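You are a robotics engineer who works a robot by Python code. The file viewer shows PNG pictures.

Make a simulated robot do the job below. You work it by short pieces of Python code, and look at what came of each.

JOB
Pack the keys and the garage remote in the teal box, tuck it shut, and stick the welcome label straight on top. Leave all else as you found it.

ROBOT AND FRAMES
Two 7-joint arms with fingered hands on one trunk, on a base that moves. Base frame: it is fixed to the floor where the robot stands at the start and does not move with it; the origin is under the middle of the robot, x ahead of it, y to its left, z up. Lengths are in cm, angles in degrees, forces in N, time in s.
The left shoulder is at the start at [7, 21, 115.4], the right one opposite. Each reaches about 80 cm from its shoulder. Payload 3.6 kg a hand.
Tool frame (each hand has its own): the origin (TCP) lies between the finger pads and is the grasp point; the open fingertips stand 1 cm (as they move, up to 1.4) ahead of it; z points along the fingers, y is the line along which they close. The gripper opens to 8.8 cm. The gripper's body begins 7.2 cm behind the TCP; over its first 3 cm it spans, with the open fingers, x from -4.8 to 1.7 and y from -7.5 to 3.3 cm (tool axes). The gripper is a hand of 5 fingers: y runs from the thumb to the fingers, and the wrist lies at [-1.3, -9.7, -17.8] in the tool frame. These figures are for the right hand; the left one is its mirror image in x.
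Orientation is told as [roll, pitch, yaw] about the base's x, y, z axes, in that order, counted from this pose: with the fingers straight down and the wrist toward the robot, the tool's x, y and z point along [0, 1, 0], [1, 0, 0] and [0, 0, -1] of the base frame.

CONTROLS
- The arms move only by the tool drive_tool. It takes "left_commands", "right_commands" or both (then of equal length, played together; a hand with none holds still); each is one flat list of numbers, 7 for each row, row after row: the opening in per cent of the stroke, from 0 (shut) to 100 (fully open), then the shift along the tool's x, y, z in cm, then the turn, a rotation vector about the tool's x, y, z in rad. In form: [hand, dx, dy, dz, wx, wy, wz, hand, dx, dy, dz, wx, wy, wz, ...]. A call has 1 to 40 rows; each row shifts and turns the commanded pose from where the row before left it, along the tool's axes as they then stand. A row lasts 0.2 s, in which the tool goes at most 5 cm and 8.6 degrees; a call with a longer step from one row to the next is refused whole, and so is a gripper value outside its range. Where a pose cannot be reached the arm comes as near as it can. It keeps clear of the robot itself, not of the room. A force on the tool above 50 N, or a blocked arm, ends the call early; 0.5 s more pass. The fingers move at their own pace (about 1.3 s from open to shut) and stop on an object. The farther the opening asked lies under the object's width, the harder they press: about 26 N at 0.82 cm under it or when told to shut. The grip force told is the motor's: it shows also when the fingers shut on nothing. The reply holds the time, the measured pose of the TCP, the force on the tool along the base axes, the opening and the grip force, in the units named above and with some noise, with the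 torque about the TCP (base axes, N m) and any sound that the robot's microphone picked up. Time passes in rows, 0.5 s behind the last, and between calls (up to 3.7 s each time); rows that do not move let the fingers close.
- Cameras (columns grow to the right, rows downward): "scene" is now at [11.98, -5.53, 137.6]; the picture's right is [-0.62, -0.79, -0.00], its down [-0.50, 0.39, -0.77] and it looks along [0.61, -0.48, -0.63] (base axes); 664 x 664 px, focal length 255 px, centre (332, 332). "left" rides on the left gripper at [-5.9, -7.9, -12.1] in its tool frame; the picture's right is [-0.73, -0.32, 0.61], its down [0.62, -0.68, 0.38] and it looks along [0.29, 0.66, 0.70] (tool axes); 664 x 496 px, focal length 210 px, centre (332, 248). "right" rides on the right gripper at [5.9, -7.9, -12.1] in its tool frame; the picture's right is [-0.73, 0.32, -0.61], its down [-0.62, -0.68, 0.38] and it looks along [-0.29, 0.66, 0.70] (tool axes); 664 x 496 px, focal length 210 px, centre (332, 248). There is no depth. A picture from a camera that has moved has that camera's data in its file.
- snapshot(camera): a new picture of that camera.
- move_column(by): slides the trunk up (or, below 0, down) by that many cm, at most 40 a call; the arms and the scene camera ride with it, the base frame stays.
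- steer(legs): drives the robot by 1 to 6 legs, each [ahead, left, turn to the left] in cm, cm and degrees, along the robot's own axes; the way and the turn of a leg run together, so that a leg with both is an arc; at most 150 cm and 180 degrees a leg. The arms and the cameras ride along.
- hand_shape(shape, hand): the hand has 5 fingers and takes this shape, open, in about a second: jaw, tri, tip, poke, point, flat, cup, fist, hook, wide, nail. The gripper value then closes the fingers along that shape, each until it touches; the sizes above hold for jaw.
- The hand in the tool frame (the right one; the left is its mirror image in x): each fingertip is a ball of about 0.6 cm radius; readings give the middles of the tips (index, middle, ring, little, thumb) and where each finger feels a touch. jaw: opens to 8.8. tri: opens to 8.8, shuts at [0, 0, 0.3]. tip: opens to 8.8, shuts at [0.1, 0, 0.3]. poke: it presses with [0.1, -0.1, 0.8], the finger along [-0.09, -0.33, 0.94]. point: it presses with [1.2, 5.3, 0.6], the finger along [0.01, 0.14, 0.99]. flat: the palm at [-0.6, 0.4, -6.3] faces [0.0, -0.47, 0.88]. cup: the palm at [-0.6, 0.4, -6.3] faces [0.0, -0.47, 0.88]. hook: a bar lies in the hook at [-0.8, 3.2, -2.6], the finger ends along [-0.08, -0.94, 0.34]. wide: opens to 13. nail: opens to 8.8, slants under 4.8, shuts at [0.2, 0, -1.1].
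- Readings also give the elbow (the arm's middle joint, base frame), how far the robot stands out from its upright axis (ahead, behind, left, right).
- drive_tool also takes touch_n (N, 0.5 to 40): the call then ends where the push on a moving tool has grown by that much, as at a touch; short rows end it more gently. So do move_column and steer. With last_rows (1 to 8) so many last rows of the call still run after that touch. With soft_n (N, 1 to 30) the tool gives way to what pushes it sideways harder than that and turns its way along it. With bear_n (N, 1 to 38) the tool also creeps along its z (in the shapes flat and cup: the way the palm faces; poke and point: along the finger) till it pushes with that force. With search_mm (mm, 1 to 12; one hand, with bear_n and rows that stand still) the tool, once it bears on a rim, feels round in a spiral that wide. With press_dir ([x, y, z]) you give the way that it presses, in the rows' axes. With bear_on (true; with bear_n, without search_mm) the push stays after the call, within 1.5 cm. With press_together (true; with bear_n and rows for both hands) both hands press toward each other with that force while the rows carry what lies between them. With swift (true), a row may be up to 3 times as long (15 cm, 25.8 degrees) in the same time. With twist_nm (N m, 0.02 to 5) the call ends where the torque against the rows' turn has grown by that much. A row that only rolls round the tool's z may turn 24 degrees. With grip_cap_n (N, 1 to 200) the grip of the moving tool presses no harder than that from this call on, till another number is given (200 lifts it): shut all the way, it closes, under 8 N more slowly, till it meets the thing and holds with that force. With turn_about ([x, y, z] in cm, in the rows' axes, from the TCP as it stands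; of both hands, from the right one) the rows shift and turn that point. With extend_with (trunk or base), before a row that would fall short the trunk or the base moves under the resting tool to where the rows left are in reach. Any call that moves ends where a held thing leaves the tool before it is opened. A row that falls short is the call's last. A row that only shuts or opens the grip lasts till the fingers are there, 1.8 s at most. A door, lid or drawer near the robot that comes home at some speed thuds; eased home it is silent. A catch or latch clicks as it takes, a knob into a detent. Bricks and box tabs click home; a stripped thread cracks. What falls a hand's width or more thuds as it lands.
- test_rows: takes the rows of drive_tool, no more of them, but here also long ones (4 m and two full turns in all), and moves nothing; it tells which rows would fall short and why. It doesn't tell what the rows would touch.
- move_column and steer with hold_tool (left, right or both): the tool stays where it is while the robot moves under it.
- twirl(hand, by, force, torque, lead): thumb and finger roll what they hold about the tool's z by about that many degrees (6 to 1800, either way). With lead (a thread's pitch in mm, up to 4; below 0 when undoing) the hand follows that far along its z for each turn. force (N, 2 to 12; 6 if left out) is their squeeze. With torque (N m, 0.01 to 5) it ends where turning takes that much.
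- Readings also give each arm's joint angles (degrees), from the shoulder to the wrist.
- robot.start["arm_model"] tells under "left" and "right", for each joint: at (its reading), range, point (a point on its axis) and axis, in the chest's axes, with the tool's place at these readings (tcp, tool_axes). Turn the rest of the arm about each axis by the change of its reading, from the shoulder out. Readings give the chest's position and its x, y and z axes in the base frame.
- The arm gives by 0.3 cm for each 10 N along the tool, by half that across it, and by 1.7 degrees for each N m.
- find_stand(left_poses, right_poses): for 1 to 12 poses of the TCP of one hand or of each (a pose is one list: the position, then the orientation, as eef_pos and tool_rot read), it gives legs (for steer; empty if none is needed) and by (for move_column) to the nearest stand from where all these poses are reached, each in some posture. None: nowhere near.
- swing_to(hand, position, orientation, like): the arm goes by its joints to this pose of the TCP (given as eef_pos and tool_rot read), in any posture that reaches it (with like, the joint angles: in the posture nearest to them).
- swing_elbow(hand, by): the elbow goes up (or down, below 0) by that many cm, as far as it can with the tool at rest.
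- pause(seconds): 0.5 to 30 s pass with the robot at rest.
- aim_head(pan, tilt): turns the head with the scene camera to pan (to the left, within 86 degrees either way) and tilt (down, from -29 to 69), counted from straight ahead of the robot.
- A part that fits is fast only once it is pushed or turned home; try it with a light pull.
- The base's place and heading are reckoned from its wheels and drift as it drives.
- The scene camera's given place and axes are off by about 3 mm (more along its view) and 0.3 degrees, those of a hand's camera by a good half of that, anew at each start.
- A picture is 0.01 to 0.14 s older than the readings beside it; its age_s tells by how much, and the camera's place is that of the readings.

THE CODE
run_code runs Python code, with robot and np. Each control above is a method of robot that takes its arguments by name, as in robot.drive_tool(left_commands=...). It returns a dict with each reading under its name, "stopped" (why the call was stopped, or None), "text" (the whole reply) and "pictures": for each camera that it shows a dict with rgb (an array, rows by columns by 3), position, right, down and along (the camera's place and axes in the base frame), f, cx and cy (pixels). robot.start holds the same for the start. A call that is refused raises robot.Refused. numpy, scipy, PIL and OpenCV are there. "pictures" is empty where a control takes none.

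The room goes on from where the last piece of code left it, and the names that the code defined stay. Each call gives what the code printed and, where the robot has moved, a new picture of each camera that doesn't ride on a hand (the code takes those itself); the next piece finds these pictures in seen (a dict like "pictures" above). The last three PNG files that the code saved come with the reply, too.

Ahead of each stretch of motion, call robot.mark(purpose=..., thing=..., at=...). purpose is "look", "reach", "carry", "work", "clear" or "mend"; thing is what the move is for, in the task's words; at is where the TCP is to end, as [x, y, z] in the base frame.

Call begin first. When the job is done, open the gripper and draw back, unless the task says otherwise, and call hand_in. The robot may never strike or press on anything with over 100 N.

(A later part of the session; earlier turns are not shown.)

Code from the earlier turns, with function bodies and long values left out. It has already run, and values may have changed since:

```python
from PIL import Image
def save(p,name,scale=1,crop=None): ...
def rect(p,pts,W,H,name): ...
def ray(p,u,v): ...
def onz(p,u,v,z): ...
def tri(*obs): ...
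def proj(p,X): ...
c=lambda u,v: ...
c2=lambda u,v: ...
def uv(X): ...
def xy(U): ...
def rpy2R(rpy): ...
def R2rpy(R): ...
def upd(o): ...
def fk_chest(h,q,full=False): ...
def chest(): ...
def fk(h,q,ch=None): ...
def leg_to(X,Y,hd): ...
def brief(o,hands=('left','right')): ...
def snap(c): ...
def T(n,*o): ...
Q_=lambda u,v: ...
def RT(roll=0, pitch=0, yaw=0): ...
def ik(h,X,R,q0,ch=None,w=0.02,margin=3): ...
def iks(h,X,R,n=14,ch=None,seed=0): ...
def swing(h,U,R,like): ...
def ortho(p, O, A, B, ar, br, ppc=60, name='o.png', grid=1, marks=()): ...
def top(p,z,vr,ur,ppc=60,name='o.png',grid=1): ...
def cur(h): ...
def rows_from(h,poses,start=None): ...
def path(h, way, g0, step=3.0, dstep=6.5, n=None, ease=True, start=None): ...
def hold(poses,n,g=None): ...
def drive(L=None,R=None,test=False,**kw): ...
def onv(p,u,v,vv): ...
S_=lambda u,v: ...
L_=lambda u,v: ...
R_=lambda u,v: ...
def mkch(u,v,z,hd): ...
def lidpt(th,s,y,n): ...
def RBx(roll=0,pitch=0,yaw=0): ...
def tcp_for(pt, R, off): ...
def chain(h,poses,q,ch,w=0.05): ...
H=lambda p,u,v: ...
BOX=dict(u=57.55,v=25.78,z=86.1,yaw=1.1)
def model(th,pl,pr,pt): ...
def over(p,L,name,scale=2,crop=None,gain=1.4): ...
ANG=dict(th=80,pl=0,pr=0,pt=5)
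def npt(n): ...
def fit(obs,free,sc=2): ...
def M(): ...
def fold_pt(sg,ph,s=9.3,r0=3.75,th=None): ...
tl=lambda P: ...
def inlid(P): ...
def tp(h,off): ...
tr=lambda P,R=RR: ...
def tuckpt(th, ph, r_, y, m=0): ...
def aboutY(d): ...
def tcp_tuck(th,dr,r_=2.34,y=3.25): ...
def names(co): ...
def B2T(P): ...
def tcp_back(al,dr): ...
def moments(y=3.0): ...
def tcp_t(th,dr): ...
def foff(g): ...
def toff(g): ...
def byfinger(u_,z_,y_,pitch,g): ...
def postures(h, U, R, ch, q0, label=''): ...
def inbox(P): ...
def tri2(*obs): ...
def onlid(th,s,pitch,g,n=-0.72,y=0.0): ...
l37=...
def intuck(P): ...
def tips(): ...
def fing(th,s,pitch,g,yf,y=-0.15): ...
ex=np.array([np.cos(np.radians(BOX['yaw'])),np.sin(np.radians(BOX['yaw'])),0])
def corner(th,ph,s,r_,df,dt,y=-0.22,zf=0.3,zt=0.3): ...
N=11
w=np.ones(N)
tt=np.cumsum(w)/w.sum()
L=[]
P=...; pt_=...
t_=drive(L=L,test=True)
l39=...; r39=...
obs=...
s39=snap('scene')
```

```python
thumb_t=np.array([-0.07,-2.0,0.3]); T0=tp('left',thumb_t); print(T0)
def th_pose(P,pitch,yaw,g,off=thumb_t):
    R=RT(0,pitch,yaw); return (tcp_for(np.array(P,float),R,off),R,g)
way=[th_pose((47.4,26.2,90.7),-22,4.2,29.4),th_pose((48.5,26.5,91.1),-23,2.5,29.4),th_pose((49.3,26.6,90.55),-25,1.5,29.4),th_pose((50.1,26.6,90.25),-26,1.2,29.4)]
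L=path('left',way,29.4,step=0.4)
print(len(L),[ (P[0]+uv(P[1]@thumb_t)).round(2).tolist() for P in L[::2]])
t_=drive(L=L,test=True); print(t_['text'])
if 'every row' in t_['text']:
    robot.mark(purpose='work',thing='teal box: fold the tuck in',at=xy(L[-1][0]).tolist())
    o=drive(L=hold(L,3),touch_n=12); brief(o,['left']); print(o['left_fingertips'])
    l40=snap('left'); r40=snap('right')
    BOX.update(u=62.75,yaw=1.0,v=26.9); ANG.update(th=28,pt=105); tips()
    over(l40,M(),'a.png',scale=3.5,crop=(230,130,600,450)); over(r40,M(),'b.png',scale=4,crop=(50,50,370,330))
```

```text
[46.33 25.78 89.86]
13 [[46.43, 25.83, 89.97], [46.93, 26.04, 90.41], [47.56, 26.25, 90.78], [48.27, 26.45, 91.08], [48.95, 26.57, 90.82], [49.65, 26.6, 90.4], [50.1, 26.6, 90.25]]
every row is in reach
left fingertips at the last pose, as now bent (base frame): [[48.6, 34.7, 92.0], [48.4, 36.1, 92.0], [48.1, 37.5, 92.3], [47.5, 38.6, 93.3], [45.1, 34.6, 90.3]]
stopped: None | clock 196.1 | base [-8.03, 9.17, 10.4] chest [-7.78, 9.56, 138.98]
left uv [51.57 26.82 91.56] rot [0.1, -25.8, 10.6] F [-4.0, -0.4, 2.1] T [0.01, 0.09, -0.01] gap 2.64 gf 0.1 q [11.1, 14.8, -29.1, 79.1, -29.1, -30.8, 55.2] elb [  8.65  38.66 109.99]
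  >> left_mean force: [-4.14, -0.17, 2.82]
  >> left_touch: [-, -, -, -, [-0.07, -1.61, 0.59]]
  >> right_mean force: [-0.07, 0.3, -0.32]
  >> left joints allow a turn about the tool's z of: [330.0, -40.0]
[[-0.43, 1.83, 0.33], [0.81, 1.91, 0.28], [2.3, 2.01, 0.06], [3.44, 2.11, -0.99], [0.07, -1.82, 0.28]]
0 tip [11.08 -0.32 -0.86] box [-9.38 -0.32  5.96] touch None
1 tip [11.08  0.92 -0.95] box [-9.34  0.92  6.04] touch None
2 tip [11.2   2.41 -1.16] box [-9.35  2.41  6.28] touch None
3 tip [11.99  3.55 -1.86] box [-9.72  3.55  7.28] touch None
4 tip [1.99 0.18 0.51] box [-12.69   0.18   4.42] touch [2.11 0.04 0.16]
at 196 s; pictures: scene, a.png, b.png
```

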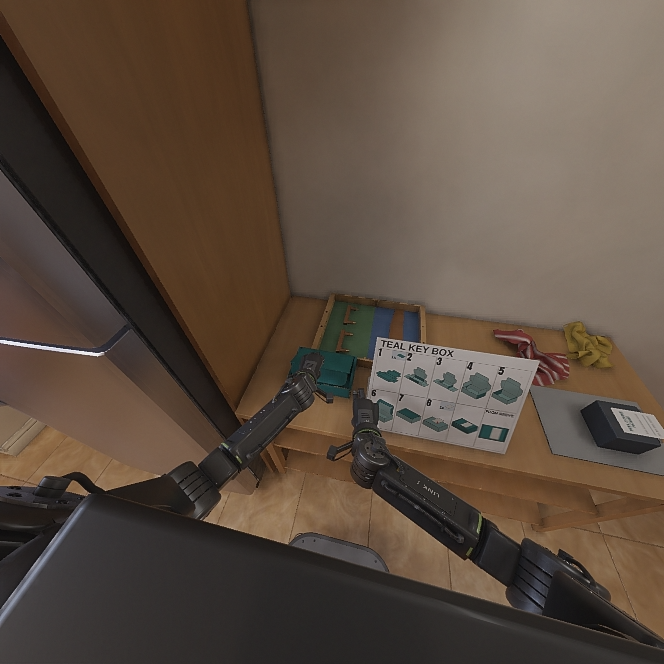

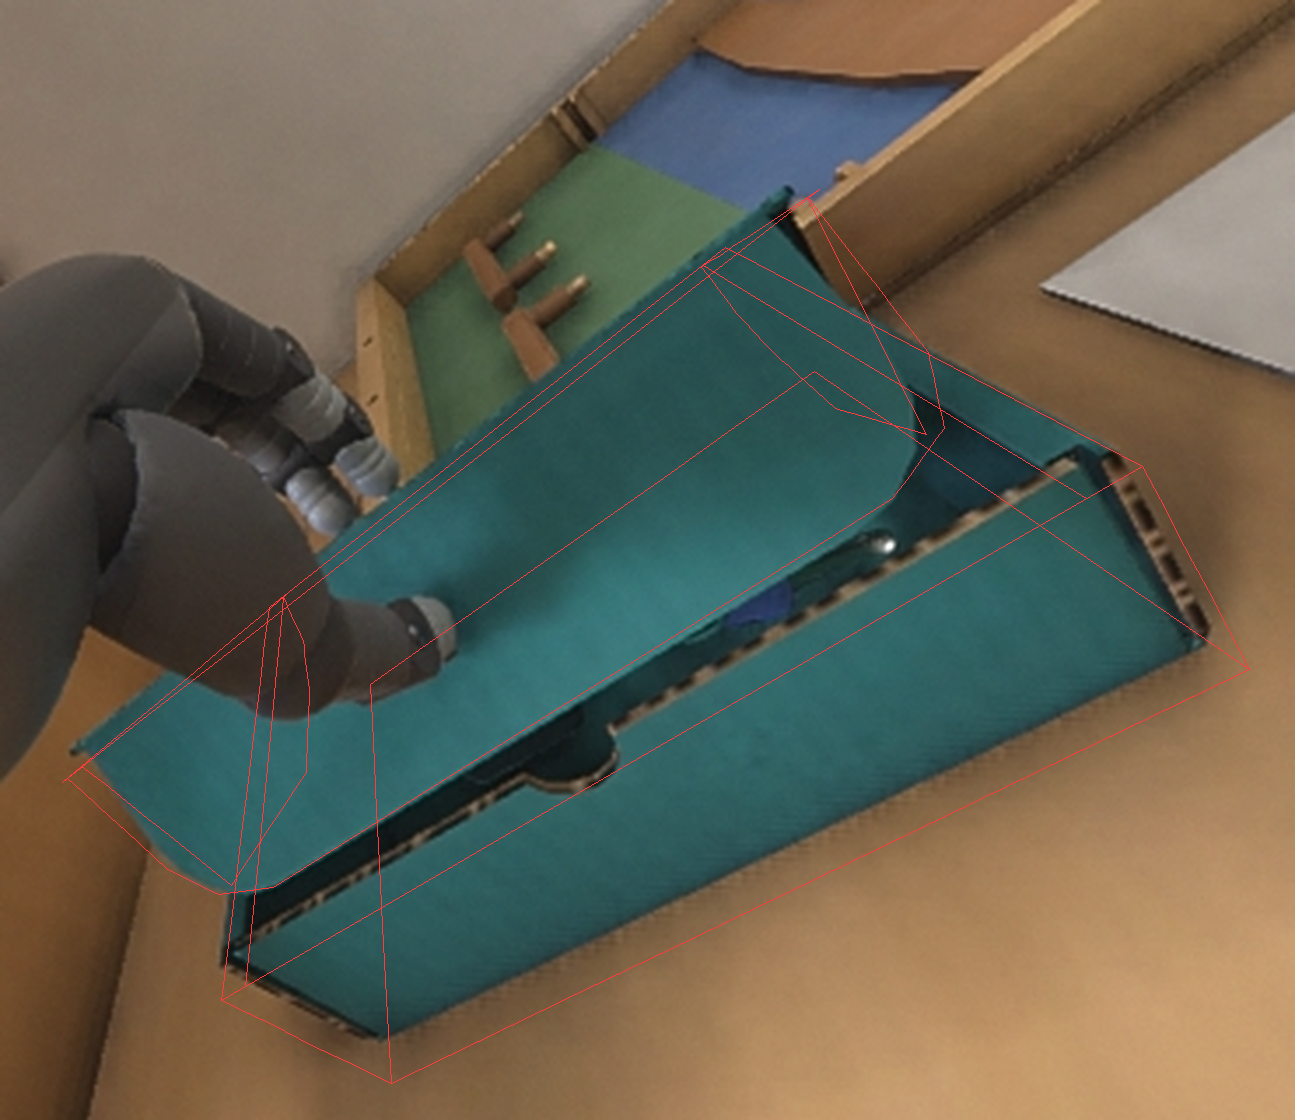

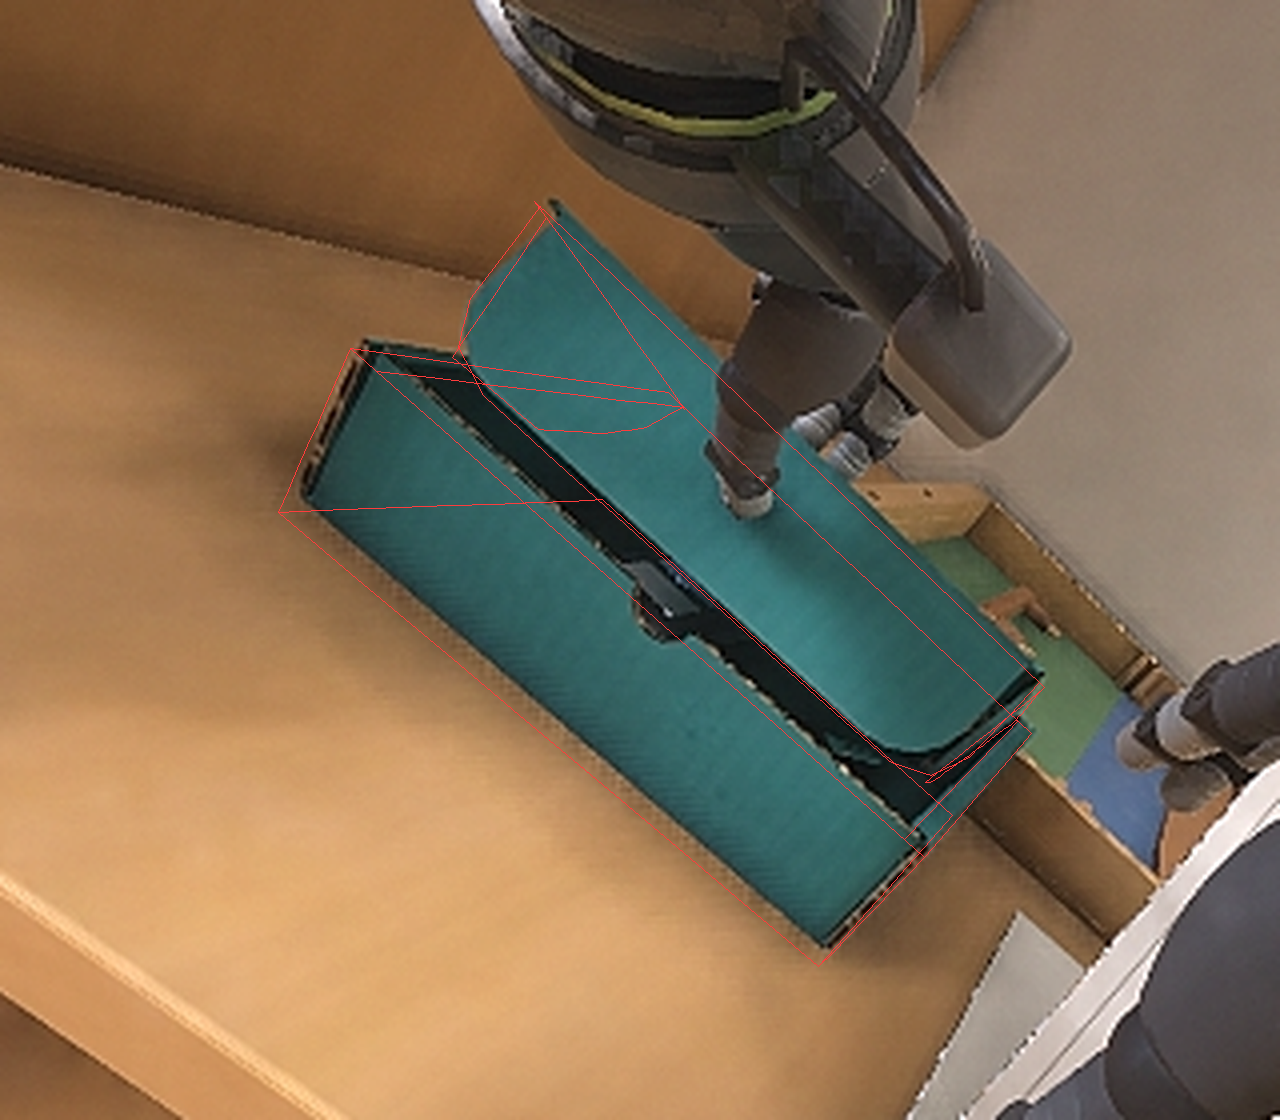

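```python
obs=[(r40,'tcL',376.5,199.5),(r40,'tcR',621.5,437.5),(r40,'teL',333,276),(r40,'teR',565,475),(r40,'FLt',282,270),(r40,'FLb',250,348.5),(r40,'FRt',563,521),(r40,'FRb',514.5,574),(r40,'BRt',615.5,462),
(l40,'tcR',911.4,366.3),(l40,'tcL',500,688.6),(l40,'teL',577.1,767.4),(l40,'teR',981.1,522.9),(l40,'FRt',1100,518.3),(l40,'FRb',1151.4,621.1),(l40,'FLt',586.9,809.7),(l40,'FLb',676,854.3)]
fit(obs,['u','v','yaw','th','pt']); tips(); moments(0)
lc=lambda x,y:(l40,230+x/3.5,130+y/3.5); rc=lambda x,y:(r40,50+x/4,50+y/4)
for n,a,b in [('notchL',(525,778),(632,590)),('notchR',(612,727),(692,638))]:
    P,e=tri2(lc(*a),rc(*b)); print(n,inbox(P),round(e,2))
def edge(p,a,b):
    # plane through the camera and an image line, as a line in the box's x-z section at y
    d=[np.array(p['along'])+np.array(p['right'])*(q[1]-p['cx'])/p['f']+np.array(p['down'])*(q[2]-p['cy'])/p['f'] for q in (a,b)]
    n=np.cross(*d); n/=np.linalg.norm(n); C=inbox(uv(np.array(p['position']))); nb=inbox(uv(np.array(p['position'])+n))-C
    return nb,nb@C
def sect(e1,e2,y):
    A=np.array([e1[0][[0,2]],e2[0][[0,2]]]); return np.linalg.solve(A,[e1[1]-e1[0][1]*y,e2[1]-e2[0][1]*y])
print('tuck tip',sect(edge(l40,lc(278,885),lc(880,506)),edge(r40,rc(500,405),rc(870,738)),0))
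print('wall top',sect(edge(l40,lc(250,940),lc(1060,468)),edge(r40,rc(410,385),rc(900,822)),0))
print('model tip',inbox(tuckpt(ANG['th'],ANG['pt'],5.2,0)))
print('tray',uv(onz(l40,230+870/3.5,130+300/3.5,80.05)),uv(onz(l40,230+1290/3.5,130+10/3.5,80.05)))
```

```text
{'u': 63.43, 'v': 26.88, 'z': 86.1, 'yaw': 0.07, 'tilt': 0, 'th': 28.38, 'pl': 90.33, 'pr': 98.64, 'pt': 93.04} res px [0.2 1.3 2.7 2.6 2.7 1.9 1.4 1.7 2.1 0.9 1.8 2.4 3.8 5.6 5.2 0.4 1.6]
0 tip [11.68 -0.44 -0.46] box [-10.06  -0.44   5.96] touch None
1 tip [11.7   0.8  -0.54] box [-10.03   0.8    6.04] touch None
2 tip [11.84  2.29 -0.74] box [-10.07   2.29   6.28] touch None
3 tip [12.66  3.42 -1.43] box [-10.46   3.42   7.28] touch None
4 tip [ 2.44 -0.    0.7 ] box [-13.38  -0.     4.42] touch [ 2.47 -0.14  0.32]
F [-4.11  0.52  2.82] Mcrease [ 2.78 12.7  -1.27] Mhinge [-0.52 19.71 -7.37]
notchL [-12.95   1.54  -0.83] 0.05
notchR [-13.29  -0.98  -0.43] 0.1
tuck tip [-13.89   1.51]
wall top [-13.38  -0.35]
model tip [-13.93   0.     1.62]
tray [64.41 13.1  80.05] [64.18 -0.13 80.05]
at 196 s; pictures: none, as the robot has not moved
```

```python
thumb_t=np.array([0.0,-1.85,0.3]); T0=tp('left',thumb_t); d0=T0-tuckpt(ANG['th'],ANG['pt'],2.44,0,0.7); print(T0,d0)
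way=[th_pose(tuckpt(27.5,102,2.38,0,0.7)+d0+[0.05,0,0],-27.5,0.8,29.4,thumb_t),th_pose(tuckpt(25.8,110,2.32,0,0.7)+d0+[0.1,0,0],-29,0.6,29.4,thumb_t)]
L=path('left',way,29.4,step=0.25,ease=False)
print(len(L),[ (P[0]+uv(P[1]@thumb_t)).round(2).tolist() for P in L])
robot.mark(purpose='work',thing='teal box: fold the tuck in',at=xy(L[-1][0]).tolist())
o=drive(L=hold(L,3),touch_n=10); brief(o,['left']); print(o['left_fingertips'])
l41=snap('left'); r41=snap('right')
ANG.update(th=25.8,pt=110); tips()
over(l41,M(),'a.png',scale=3.5,crop=(230,130,600,450)); over(r41,M(),'b.png',scale=4,crop=(50,50,370,330))
```

```text
[50.04 26.79 90.48] [-0.02 -0.07 -0.03]
4 [[50.22, 26.79, 90.29], [50.37, 26.79, 90.08], [50.5, 26.79, 89.86], [50.61, 26.79, 89.62]]
stopped: None | clock 197.8 | base [-8.03, 9.17, 10.4] chest [-7.81, 9.48, 139.01]
left uv [52.05 26.68 90.74] rot [0.1, -29.1, 10.1] F [-7.1, 1.3, 2.8] T [0.01, 0.14, -0.03] gap 2.86 gf 0.2 q [10.1, 11.6, -25.4, 75.0, -38.1, -24.2, 59.3] elb [  8.27  36.63 109.76]
  >> left_mean force: [-7.13, 1.14, 3.1]
  >> left_touch: [-, -, -, -, [0.01, -1.74, 0.45]]
  >> right_mean force: [-0.18, 0.2, -0.02]
  >> left joints allow a turn about the tool's z of: [320.0, -30.0]
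[[-0.43, 1.83, 0.33], [0.81, 1.91, 0.28], [2.3, 2.01, 0.06], [3.44, 2.11, -0.99], [0.04, -2.13, 0.17]]
0 tip [10.94 -0.6  -0.53] box [-9.62 -0.6   5.24] touch None
1 tip [10.95  0.64 -0.62] box [-9.59  0.64  5.33] touch None
2 tip [11.09  2.13 -0.82] box [-9.62  2.13  5.57] touch None
3 tip [11.9   3.26 -1.51] box [-10.06   3.26   6.54] touch None
4 tip [ 2.44 -0.16  0.95] box [-13.17  -0.16   3.46] touch [ 2.45 -0.19  0.47]
at 198 s; pictures: scene, a.png, b.png
```

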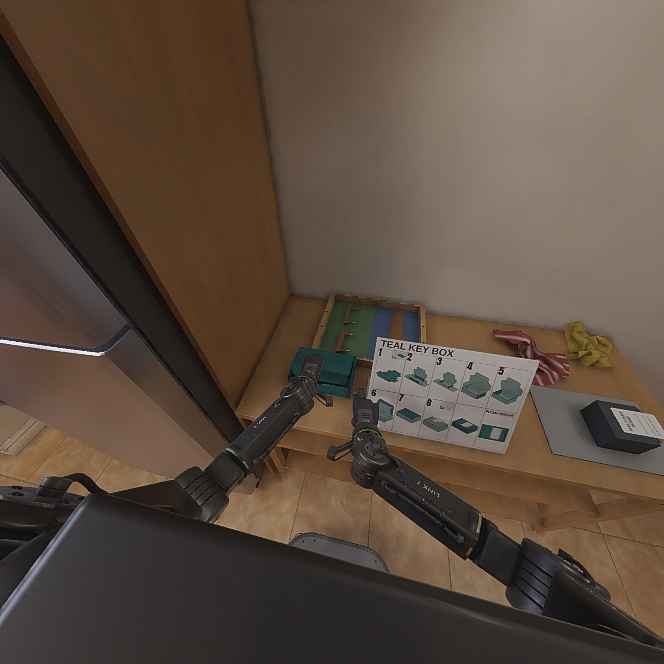

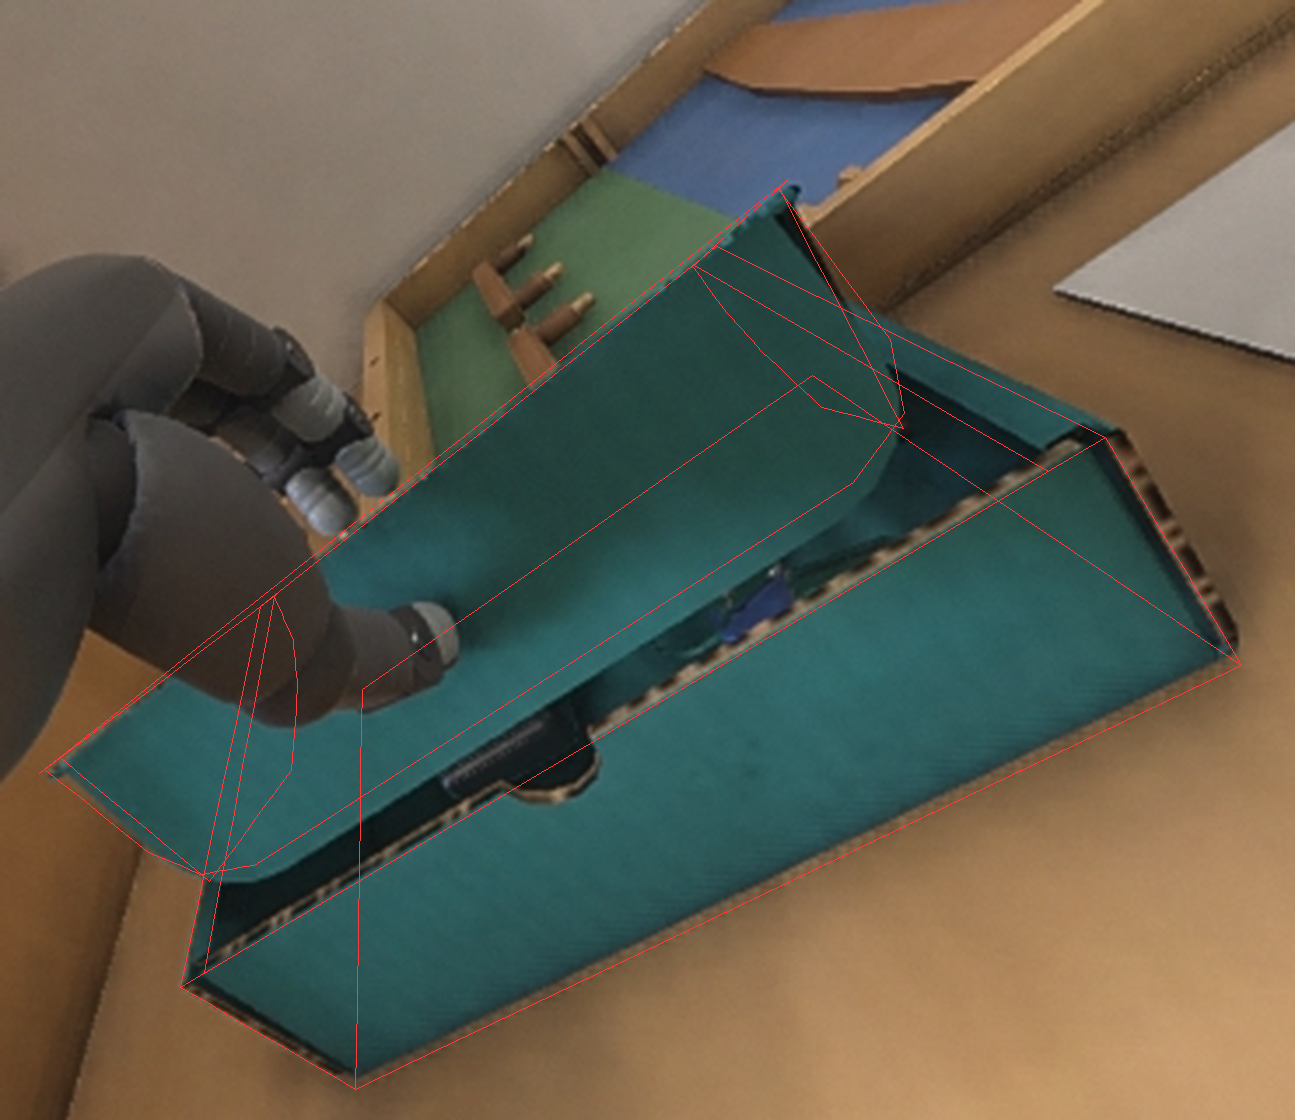

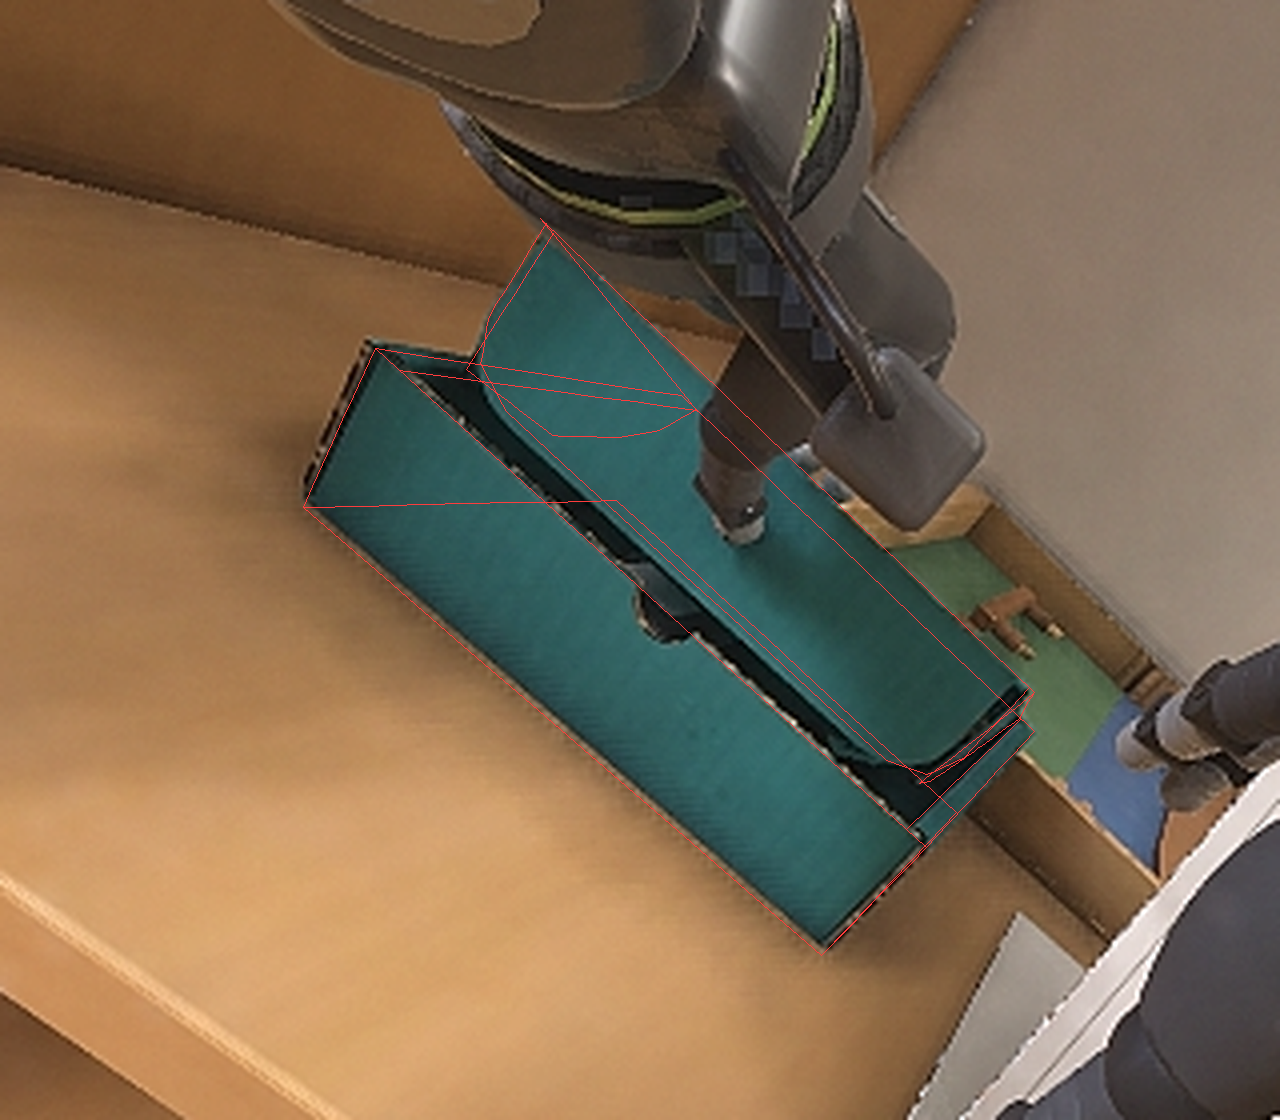

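```python
lc=lambda x,y:(l41,230+x/3.5,130+y/3.5); rc=lambda x,y:(r41,50+x/4,50+y/4)
def o2(f,n,x,y): p,a,b=f(x,y); return (p,n,2*a,2*b)
obs=[o2(rc,'tcR',1033,692),o2(rc,'teL',481,382),o2(rc,'teR',925,764),o2(rc,'FLt',368,340),o2(rc,'FLb',304,497),o2(rc,'FRt',926,842),o2(rc,'FRb',826,948),o2(rc,'BRt',1031,724),
o2(lc,'tcR',800,183),o2(lc,'tcL',47,770),o2(lc,'teL',200,876),o2(lc,'teR',888,470),o2(lc,'FRt',1125,430),o2(lc,'FRb',1240,645),o2(lc,'FLt',180,985),o2(lc,'FLb',350,1077)]
fit(obs,['u','v','yaw','th','pt']); tips(); moments(0)
for y in (-6,0,6):
    print(y,'tuck tip',sect(edge(l41,lc(270,878),lc(840,522)),edge(r41,rc(520,440),rc(865,752)),y),'wall top',sect(edge(l41,lc(215,958),lc(1060,450)),edge(r41,rc(410,380),rc(900,822)),y))
print('model tip',inbox(tuckpt(ANG['th'],ANG['pt'],5.2,0)))
im=Image.fromarray(np.clip(np.asarray(l41['rgb']).astype(float)*2,0,255).astype(np.uint8)).crop((260,220,560,430)).resize((1500,1050),Image.LANCZOS); im.save('a.png')
```

```text
{'u': 63.47, 'v': 26.82, 'z': 86.1, 'yaw': -0.33, 'tilt': 0, 'th': 25.26, 'pl': 90.33, 'pr': 98.64, 'pt': 105.65} res px [0.9 1.8 3.6 2.6 1.8 1.4 1.7 2.5 0.4 2.2 3.5 7.5 5.6 5.  1.2 1.4]
0 tip [10.97 -0.61 -0.62] box [-9.66 -0.61  5.24] touch None
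1 tip [10.99  0.63 -0.7 ] box [-9.64  0.63  5.33] touch None
2 tip [11.13  2.12 -0.9 ] box [-9.68  2.12  5.57] touch None
3 tip [11.94  3.25 -1.59] box [-10.12   3.25   6.54] touch None
4 tip [ 2.39 -0.2   0.79] box [-13.21  -0.2    3.46] touch [ 2.36 -0.22  0.31]
F [-6.84  2.3   3.1 ] Mcrease [ 5.02 18.87 -3.07] Mhinge [ -7.83  17.31 -30.28]
-6 tuck tip [-13.17   0.67] wall top [-13.37  -0.27]
0 tuck tip [-13.1    0.57] wall top [-13.4   -0.29]
6 tuck tip [-13.02   0.46] wall top [-13.43  -0.32]
model tip [-12.9   -0.     0.55]
at 198 s; pictures: a.png
```

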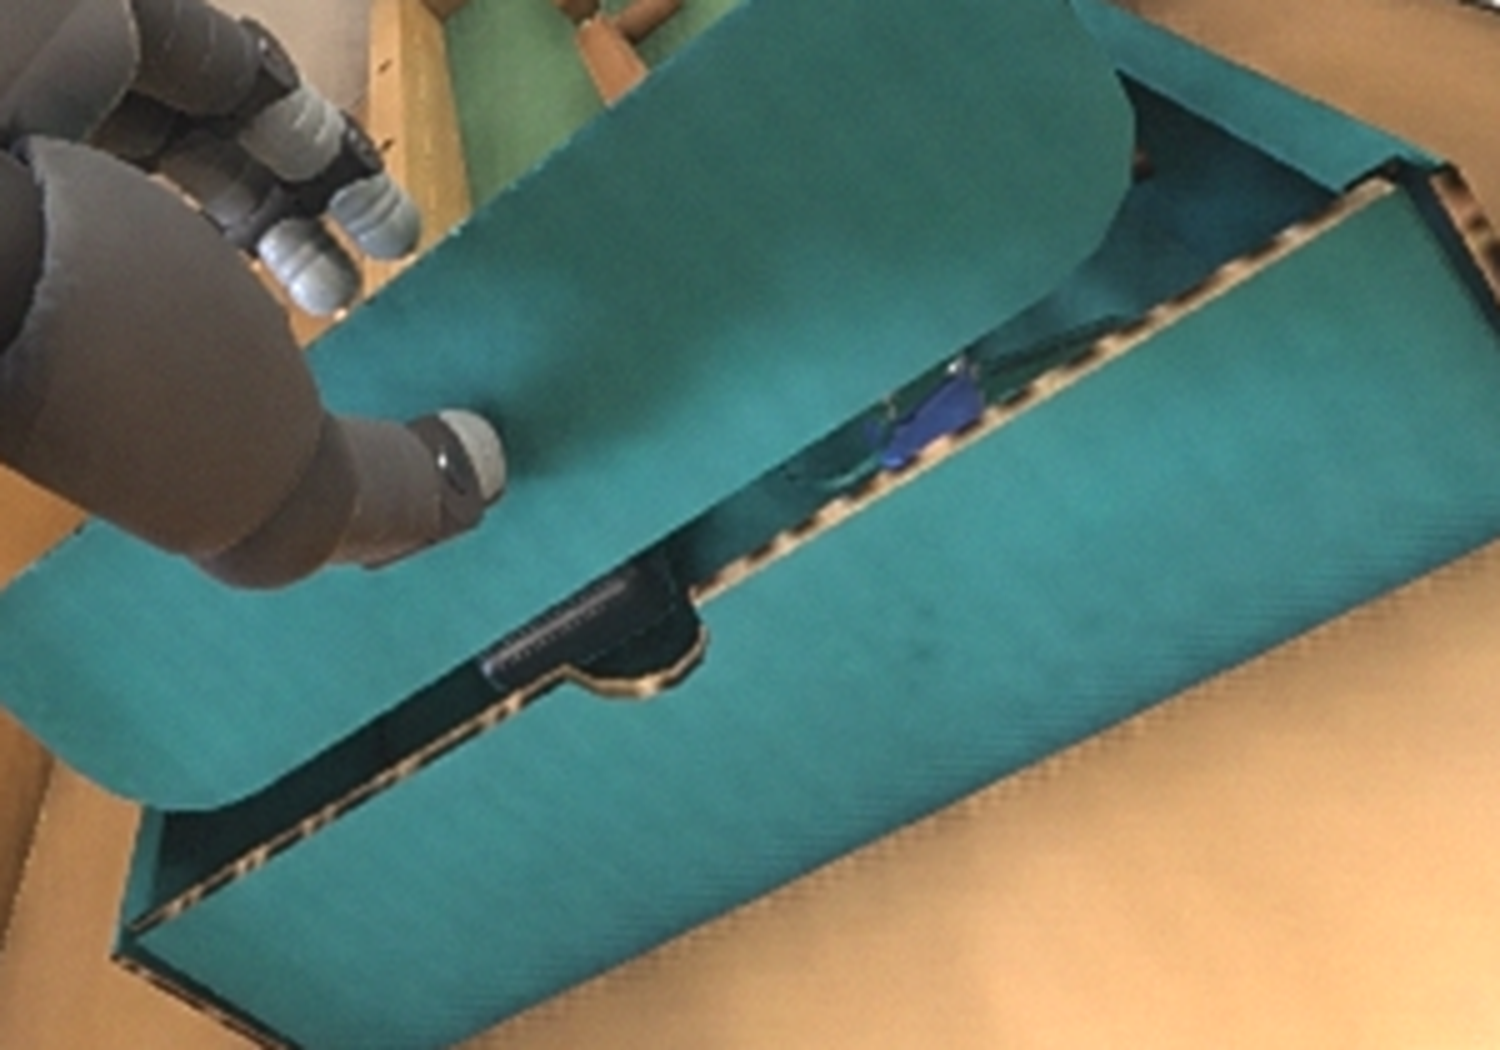

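```python
thumb_t=np.array([0.04,-2.1,0.2]); T0=tp('left',thumb_t); d0=T0-tuckpt(ANG['th'],ANG['pt'],2.39,0,0.79); print(T0,d0)
way=[th_pose(tuckpt(24.3,110,2.39,0,0.79)+d0+[0.1,0,0],-30,0.3,29.4,thumb_t),th_pose(tuckpt(20,111,2.39,0,0.79)+d0+[0.1,0,0],-33,0.1,29.4,thumb_t),th_pose(tuckpt(13.5,106,2.39,0,0.79)+d0,-37,0,29.4,thumb_t)]
L=path('left',way,29.4,step=0.4,ease=False)
print(len(L),[ inbox(P[0]+uv(P[1]@thumb_t)).round(2).tolist() for P in L])
robot.mark(purpose='work',thing='teal box: tuck the flap behind the front wall',at=xy(L[-1][0]).tolist())
o=drive(L=hold(L,2),touch_n=6); brief(o,['left']); print(o['left_fingertips'])
l42=snap('left'); r42=snap('right')
ANG.update(th=13.5,pt=106); tips()
over(l42,M(),'a.png',scale=3.5,crop=(230,130,600,450)); over(r42,M(),'b.png',scale=4,crop=(50,50,370,330))
```

```text
[50.31 26.7  89.54] [ 0.04 -0.2  -0.01]
7 [[-12.94, -0.2, 3.09], [-12.99, -0.2, 2.68], [-13.08, -0.2, 2.25], [-13.18, -0.2, 1.84], [-13.29, -0.2, 1.45], [-13.42, -0.2, 1.06], [-13.58, -0.2, 0.68]]
stopped: None | clock 200.4 | base [-8.02, 9.17, 10.4] chest [-7.95, 9.68, 139.05]
left uv [51.68 26.69 88.24] rot [-0.5, -37.2, 9.8] F [-3.8, -0.8, 2.3] T [0.04, 0.0, 0.02] gap 2.71 gf 0.0 q [7.4, 4.4, -16.1, 64.6, -97.4, -12.5, 108.1] elb [  7.18  33.34 108.9 ]
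  >> left_mean force: [-4.63, 0.43, 1.95]
  >> left_touch: [[-0.52, 1.6, 0.59], [1.23, 1.87, 0.83], -, -, [0.02, -1.67, 0.54]]
  >> right_mean force: [0.22, 0.09, 0.26]
  >> left joints allow a turn about the tool's z of: [110.0, -30.0]
[[-0.43, 1.83, 0.33], [0.86, 2.02, 0.36], [2.3, 2.01, 0.06], [3.44, 2.11, -0.99], [-0.03, -2.05, 0.16]]
0 tip [10.55 -0.62 -0.54] box [-10.13  -0.62   2.99] touch [10.49 -0.71 -0.2 ]
1 tip [10.41  0.68 -0.66] box [-9.97  0.68  3.07] touch [10.14  1.04 -0.24]
2 tip [10.65  2.12 -0.83] box [-10.17   2.12   3.29] touch None
3 tip [11.41  3.26 -1.56] box [-10.73   3.26   4.18] touch None
4 tip [ 2.31 -0.25  0.49] box [-13.33  -0.25   0.77] touch [ 2.41 -0.2  -0.03]
at 200 s; pictures: scene, a.png, b.png
```

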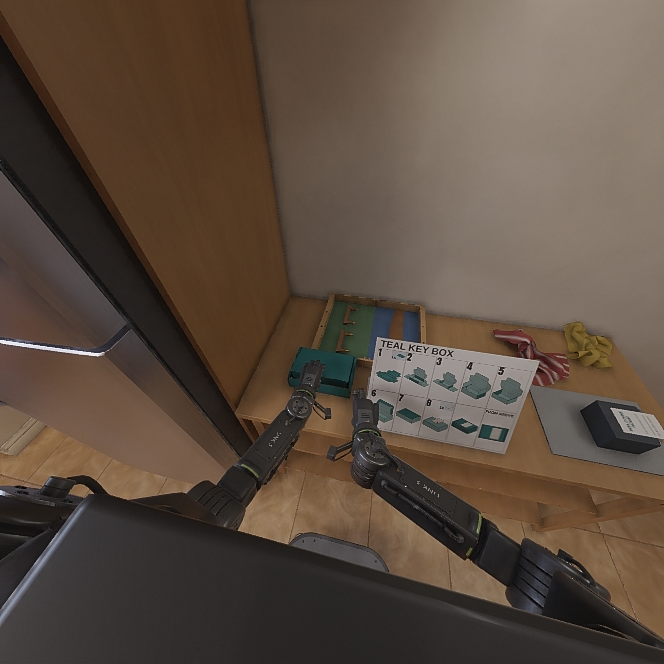

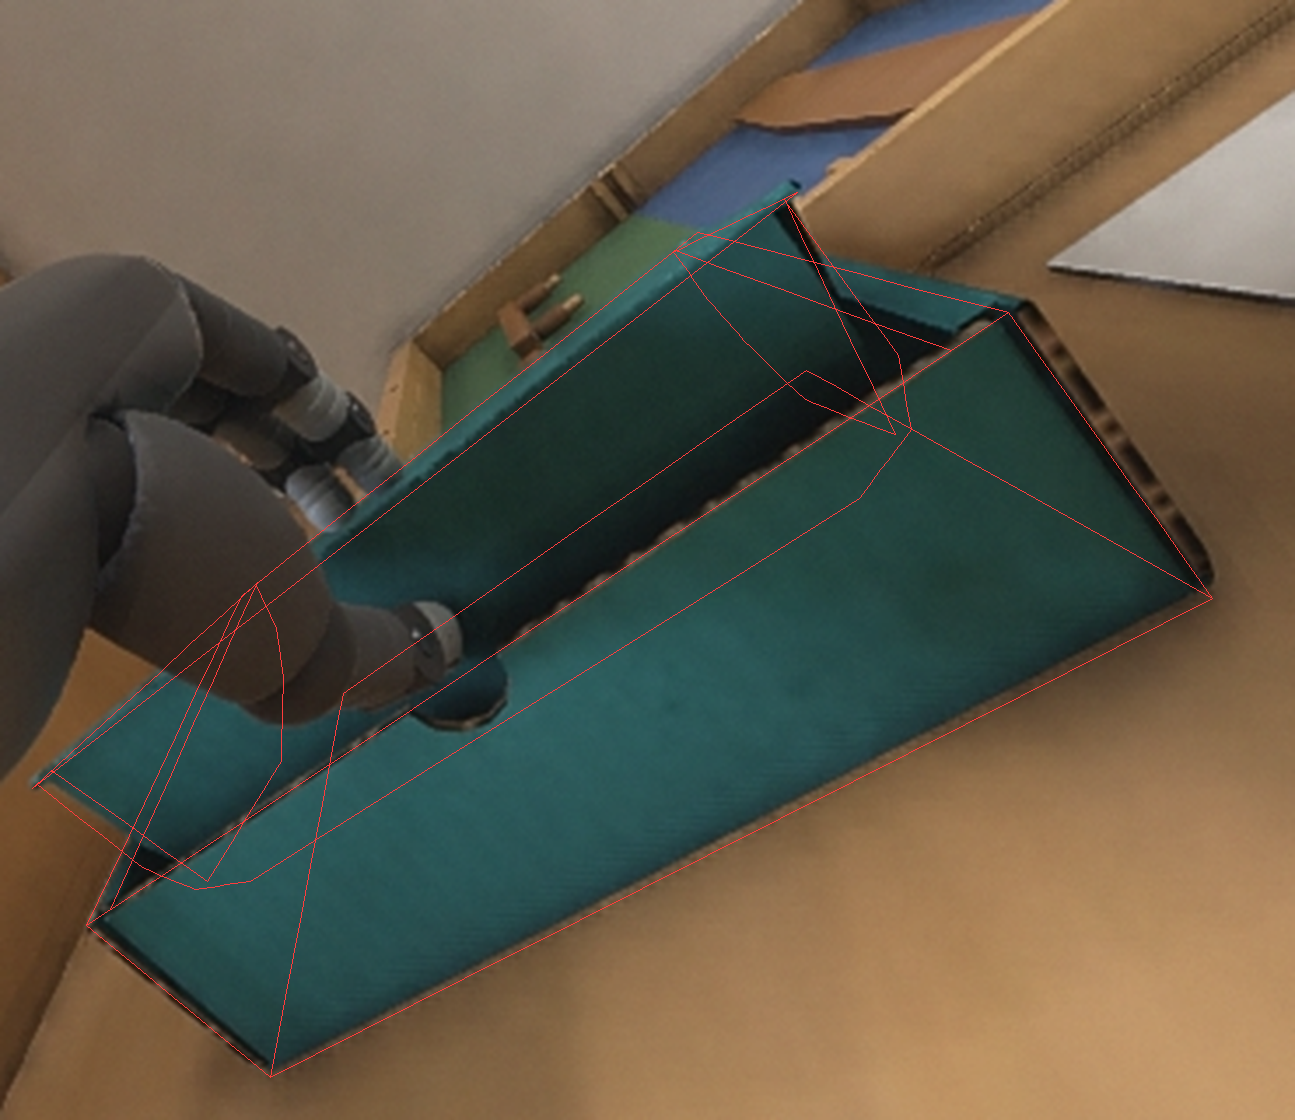

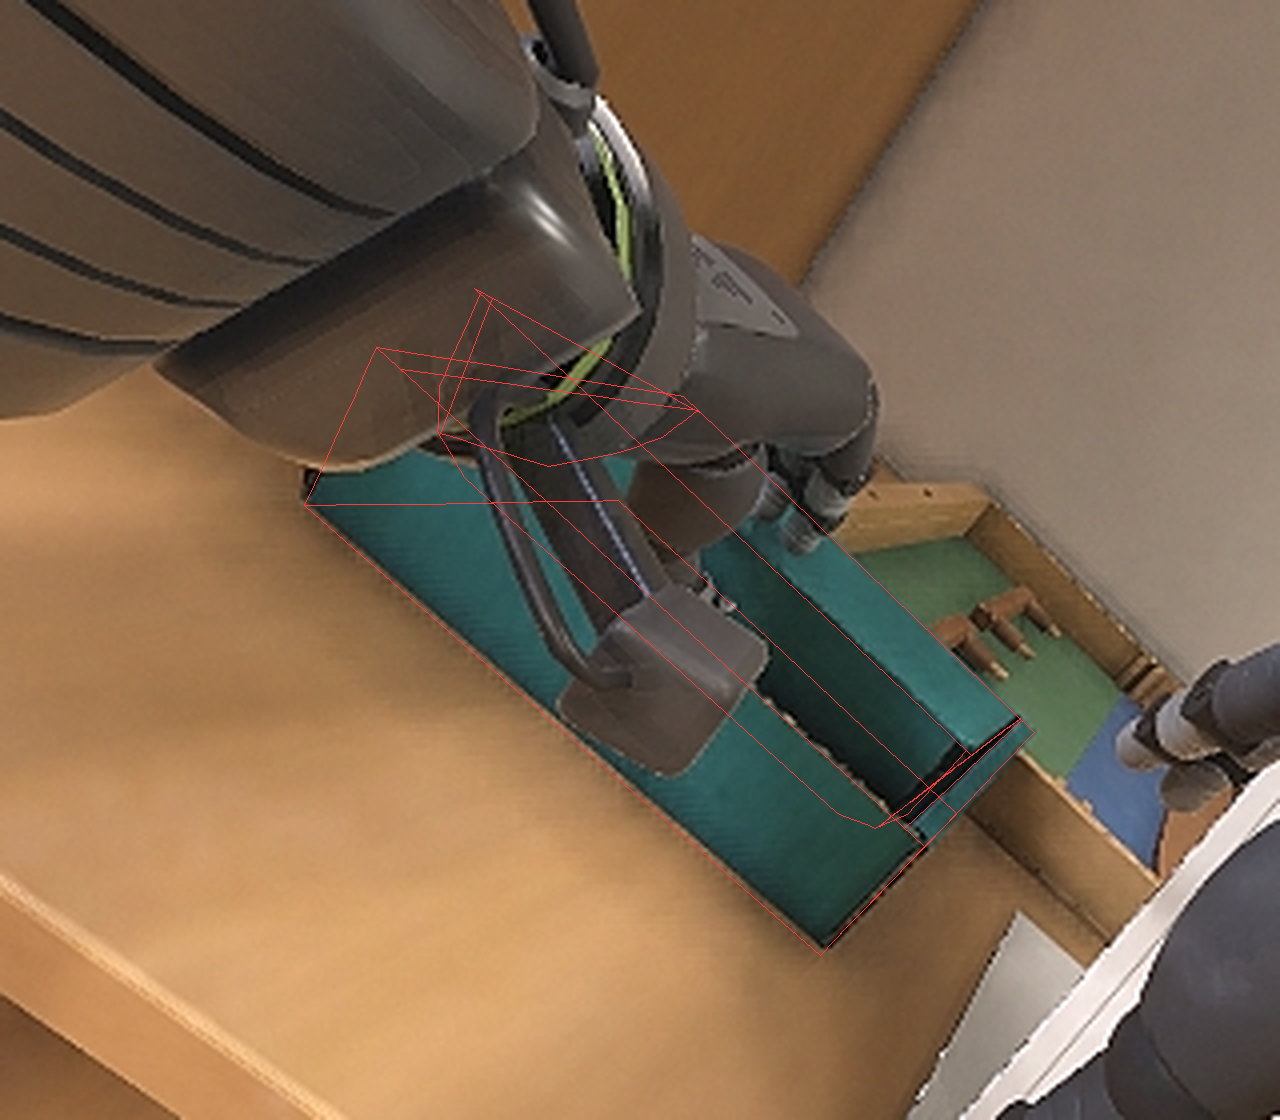

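```python
def fing2(th,s,pitch,g,y=-0.2,n=-0.6,df=0.05):
    R=RT(0,pitch,0); return (tcp_for(lidpt(th,s,y,n),R,[0,0.6+0.044*g+df,0.33]),R,g)
print(fing2(13.5,10.48,-37,29.4)[0],cur('left')[0])
way=[fing2(13,10.48,-30,40),fing2(10.5,10.45,-22,50),fing2(6,10.45,-16,54),fing2(0,10.45,-13,54)]
L=path('left',way,29.4,step=0.45,dstep=4,ease=False)
print(len(L),[ inbox(P[0]+uv(P[1]@toff(P[2]))).round(1).tolist() for P in L])
robot.mark(purpose='work',thing='teal box: press the lid shut',at=xy(L[-1][0]).tolist())
o=drive(L=hold(L,3),touch_n=12); brief(o,['left']); print(o['left_fingertips'])
l43=snap('left'); r43=snap('right')
ANG.update(th=0,pt=90); tips()
over(l43,M(),'a.png',scale=3.5,crop=(230,130,600,450)); over(r43,M(),'b.png',scale=4,crop=(50,50,370,330))
```

```text
[51.67 26.68 88.22] [51.68 26.69 88.24]
8 [[-13.8, -0.2, 0.7], [-14.3, -0.2, 0.6], [-14.9, -0.2, 0.5], [-15.4, -0.2, 0.4], [-15.9, -0.2, 0.3], [-16.2, -0.2, 0.0], [-16.3, -0.2, -0.3], [-16.4, -0.2, -0.7]]
stopped: None | clock 203.4 | base [-8.03, 9.17, 10.4] chest [-7.74, 9.62, 138.88]
left uv [50.08 26.6  86.29] rot [0.3, -13.2, 9.6] F [0.3, -0.2, 1.2] T [-0.04, -0.05, 0.0] gap 4.71 gf 0.1 q [20.8, 21.1, -46.7, 71.0, -13.7, -36.7, 60.2] elb [ 12.72  41.17 111.98]
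  >> left_mean force: [0.64, 0.44, 1.33]
  >> left_touch: [-, [0.54, 2.96, 0.97], -, -, -]
  >> right_mean force: [0.15, 0.0, -0.02]
  >> left joints allow a turn about the tool's z of: [100.0, -100.0]
[[-0.48, 3.0, 0.29], [0.92, 2.88, 0.28], [2.25, 2.95, 0.03], [3.63, 3.16, -1.03], [0.05, -3.01, 0.18]]
0 tip [10.4  -0.75 -0.59] box [-10.4   -0.75   0.59] touch None
1 tip [10.54  0.65 -0.58] box [-10.54   0.65   0.58] touch [10.3   0.27  0.08]
2 tip [10.54  1.98 -0.85] box [-10.54   1.98   0.85] touch None
3 tip [10.59  3.35 -1.93] box [-10.59   3.35   1.93] touch None
4 tip [ 0.67 -0.27  2.99] box [-16.29  -0.27  -0.67] touch None
at 203 s; pictures: scene, a.png, b.png
```

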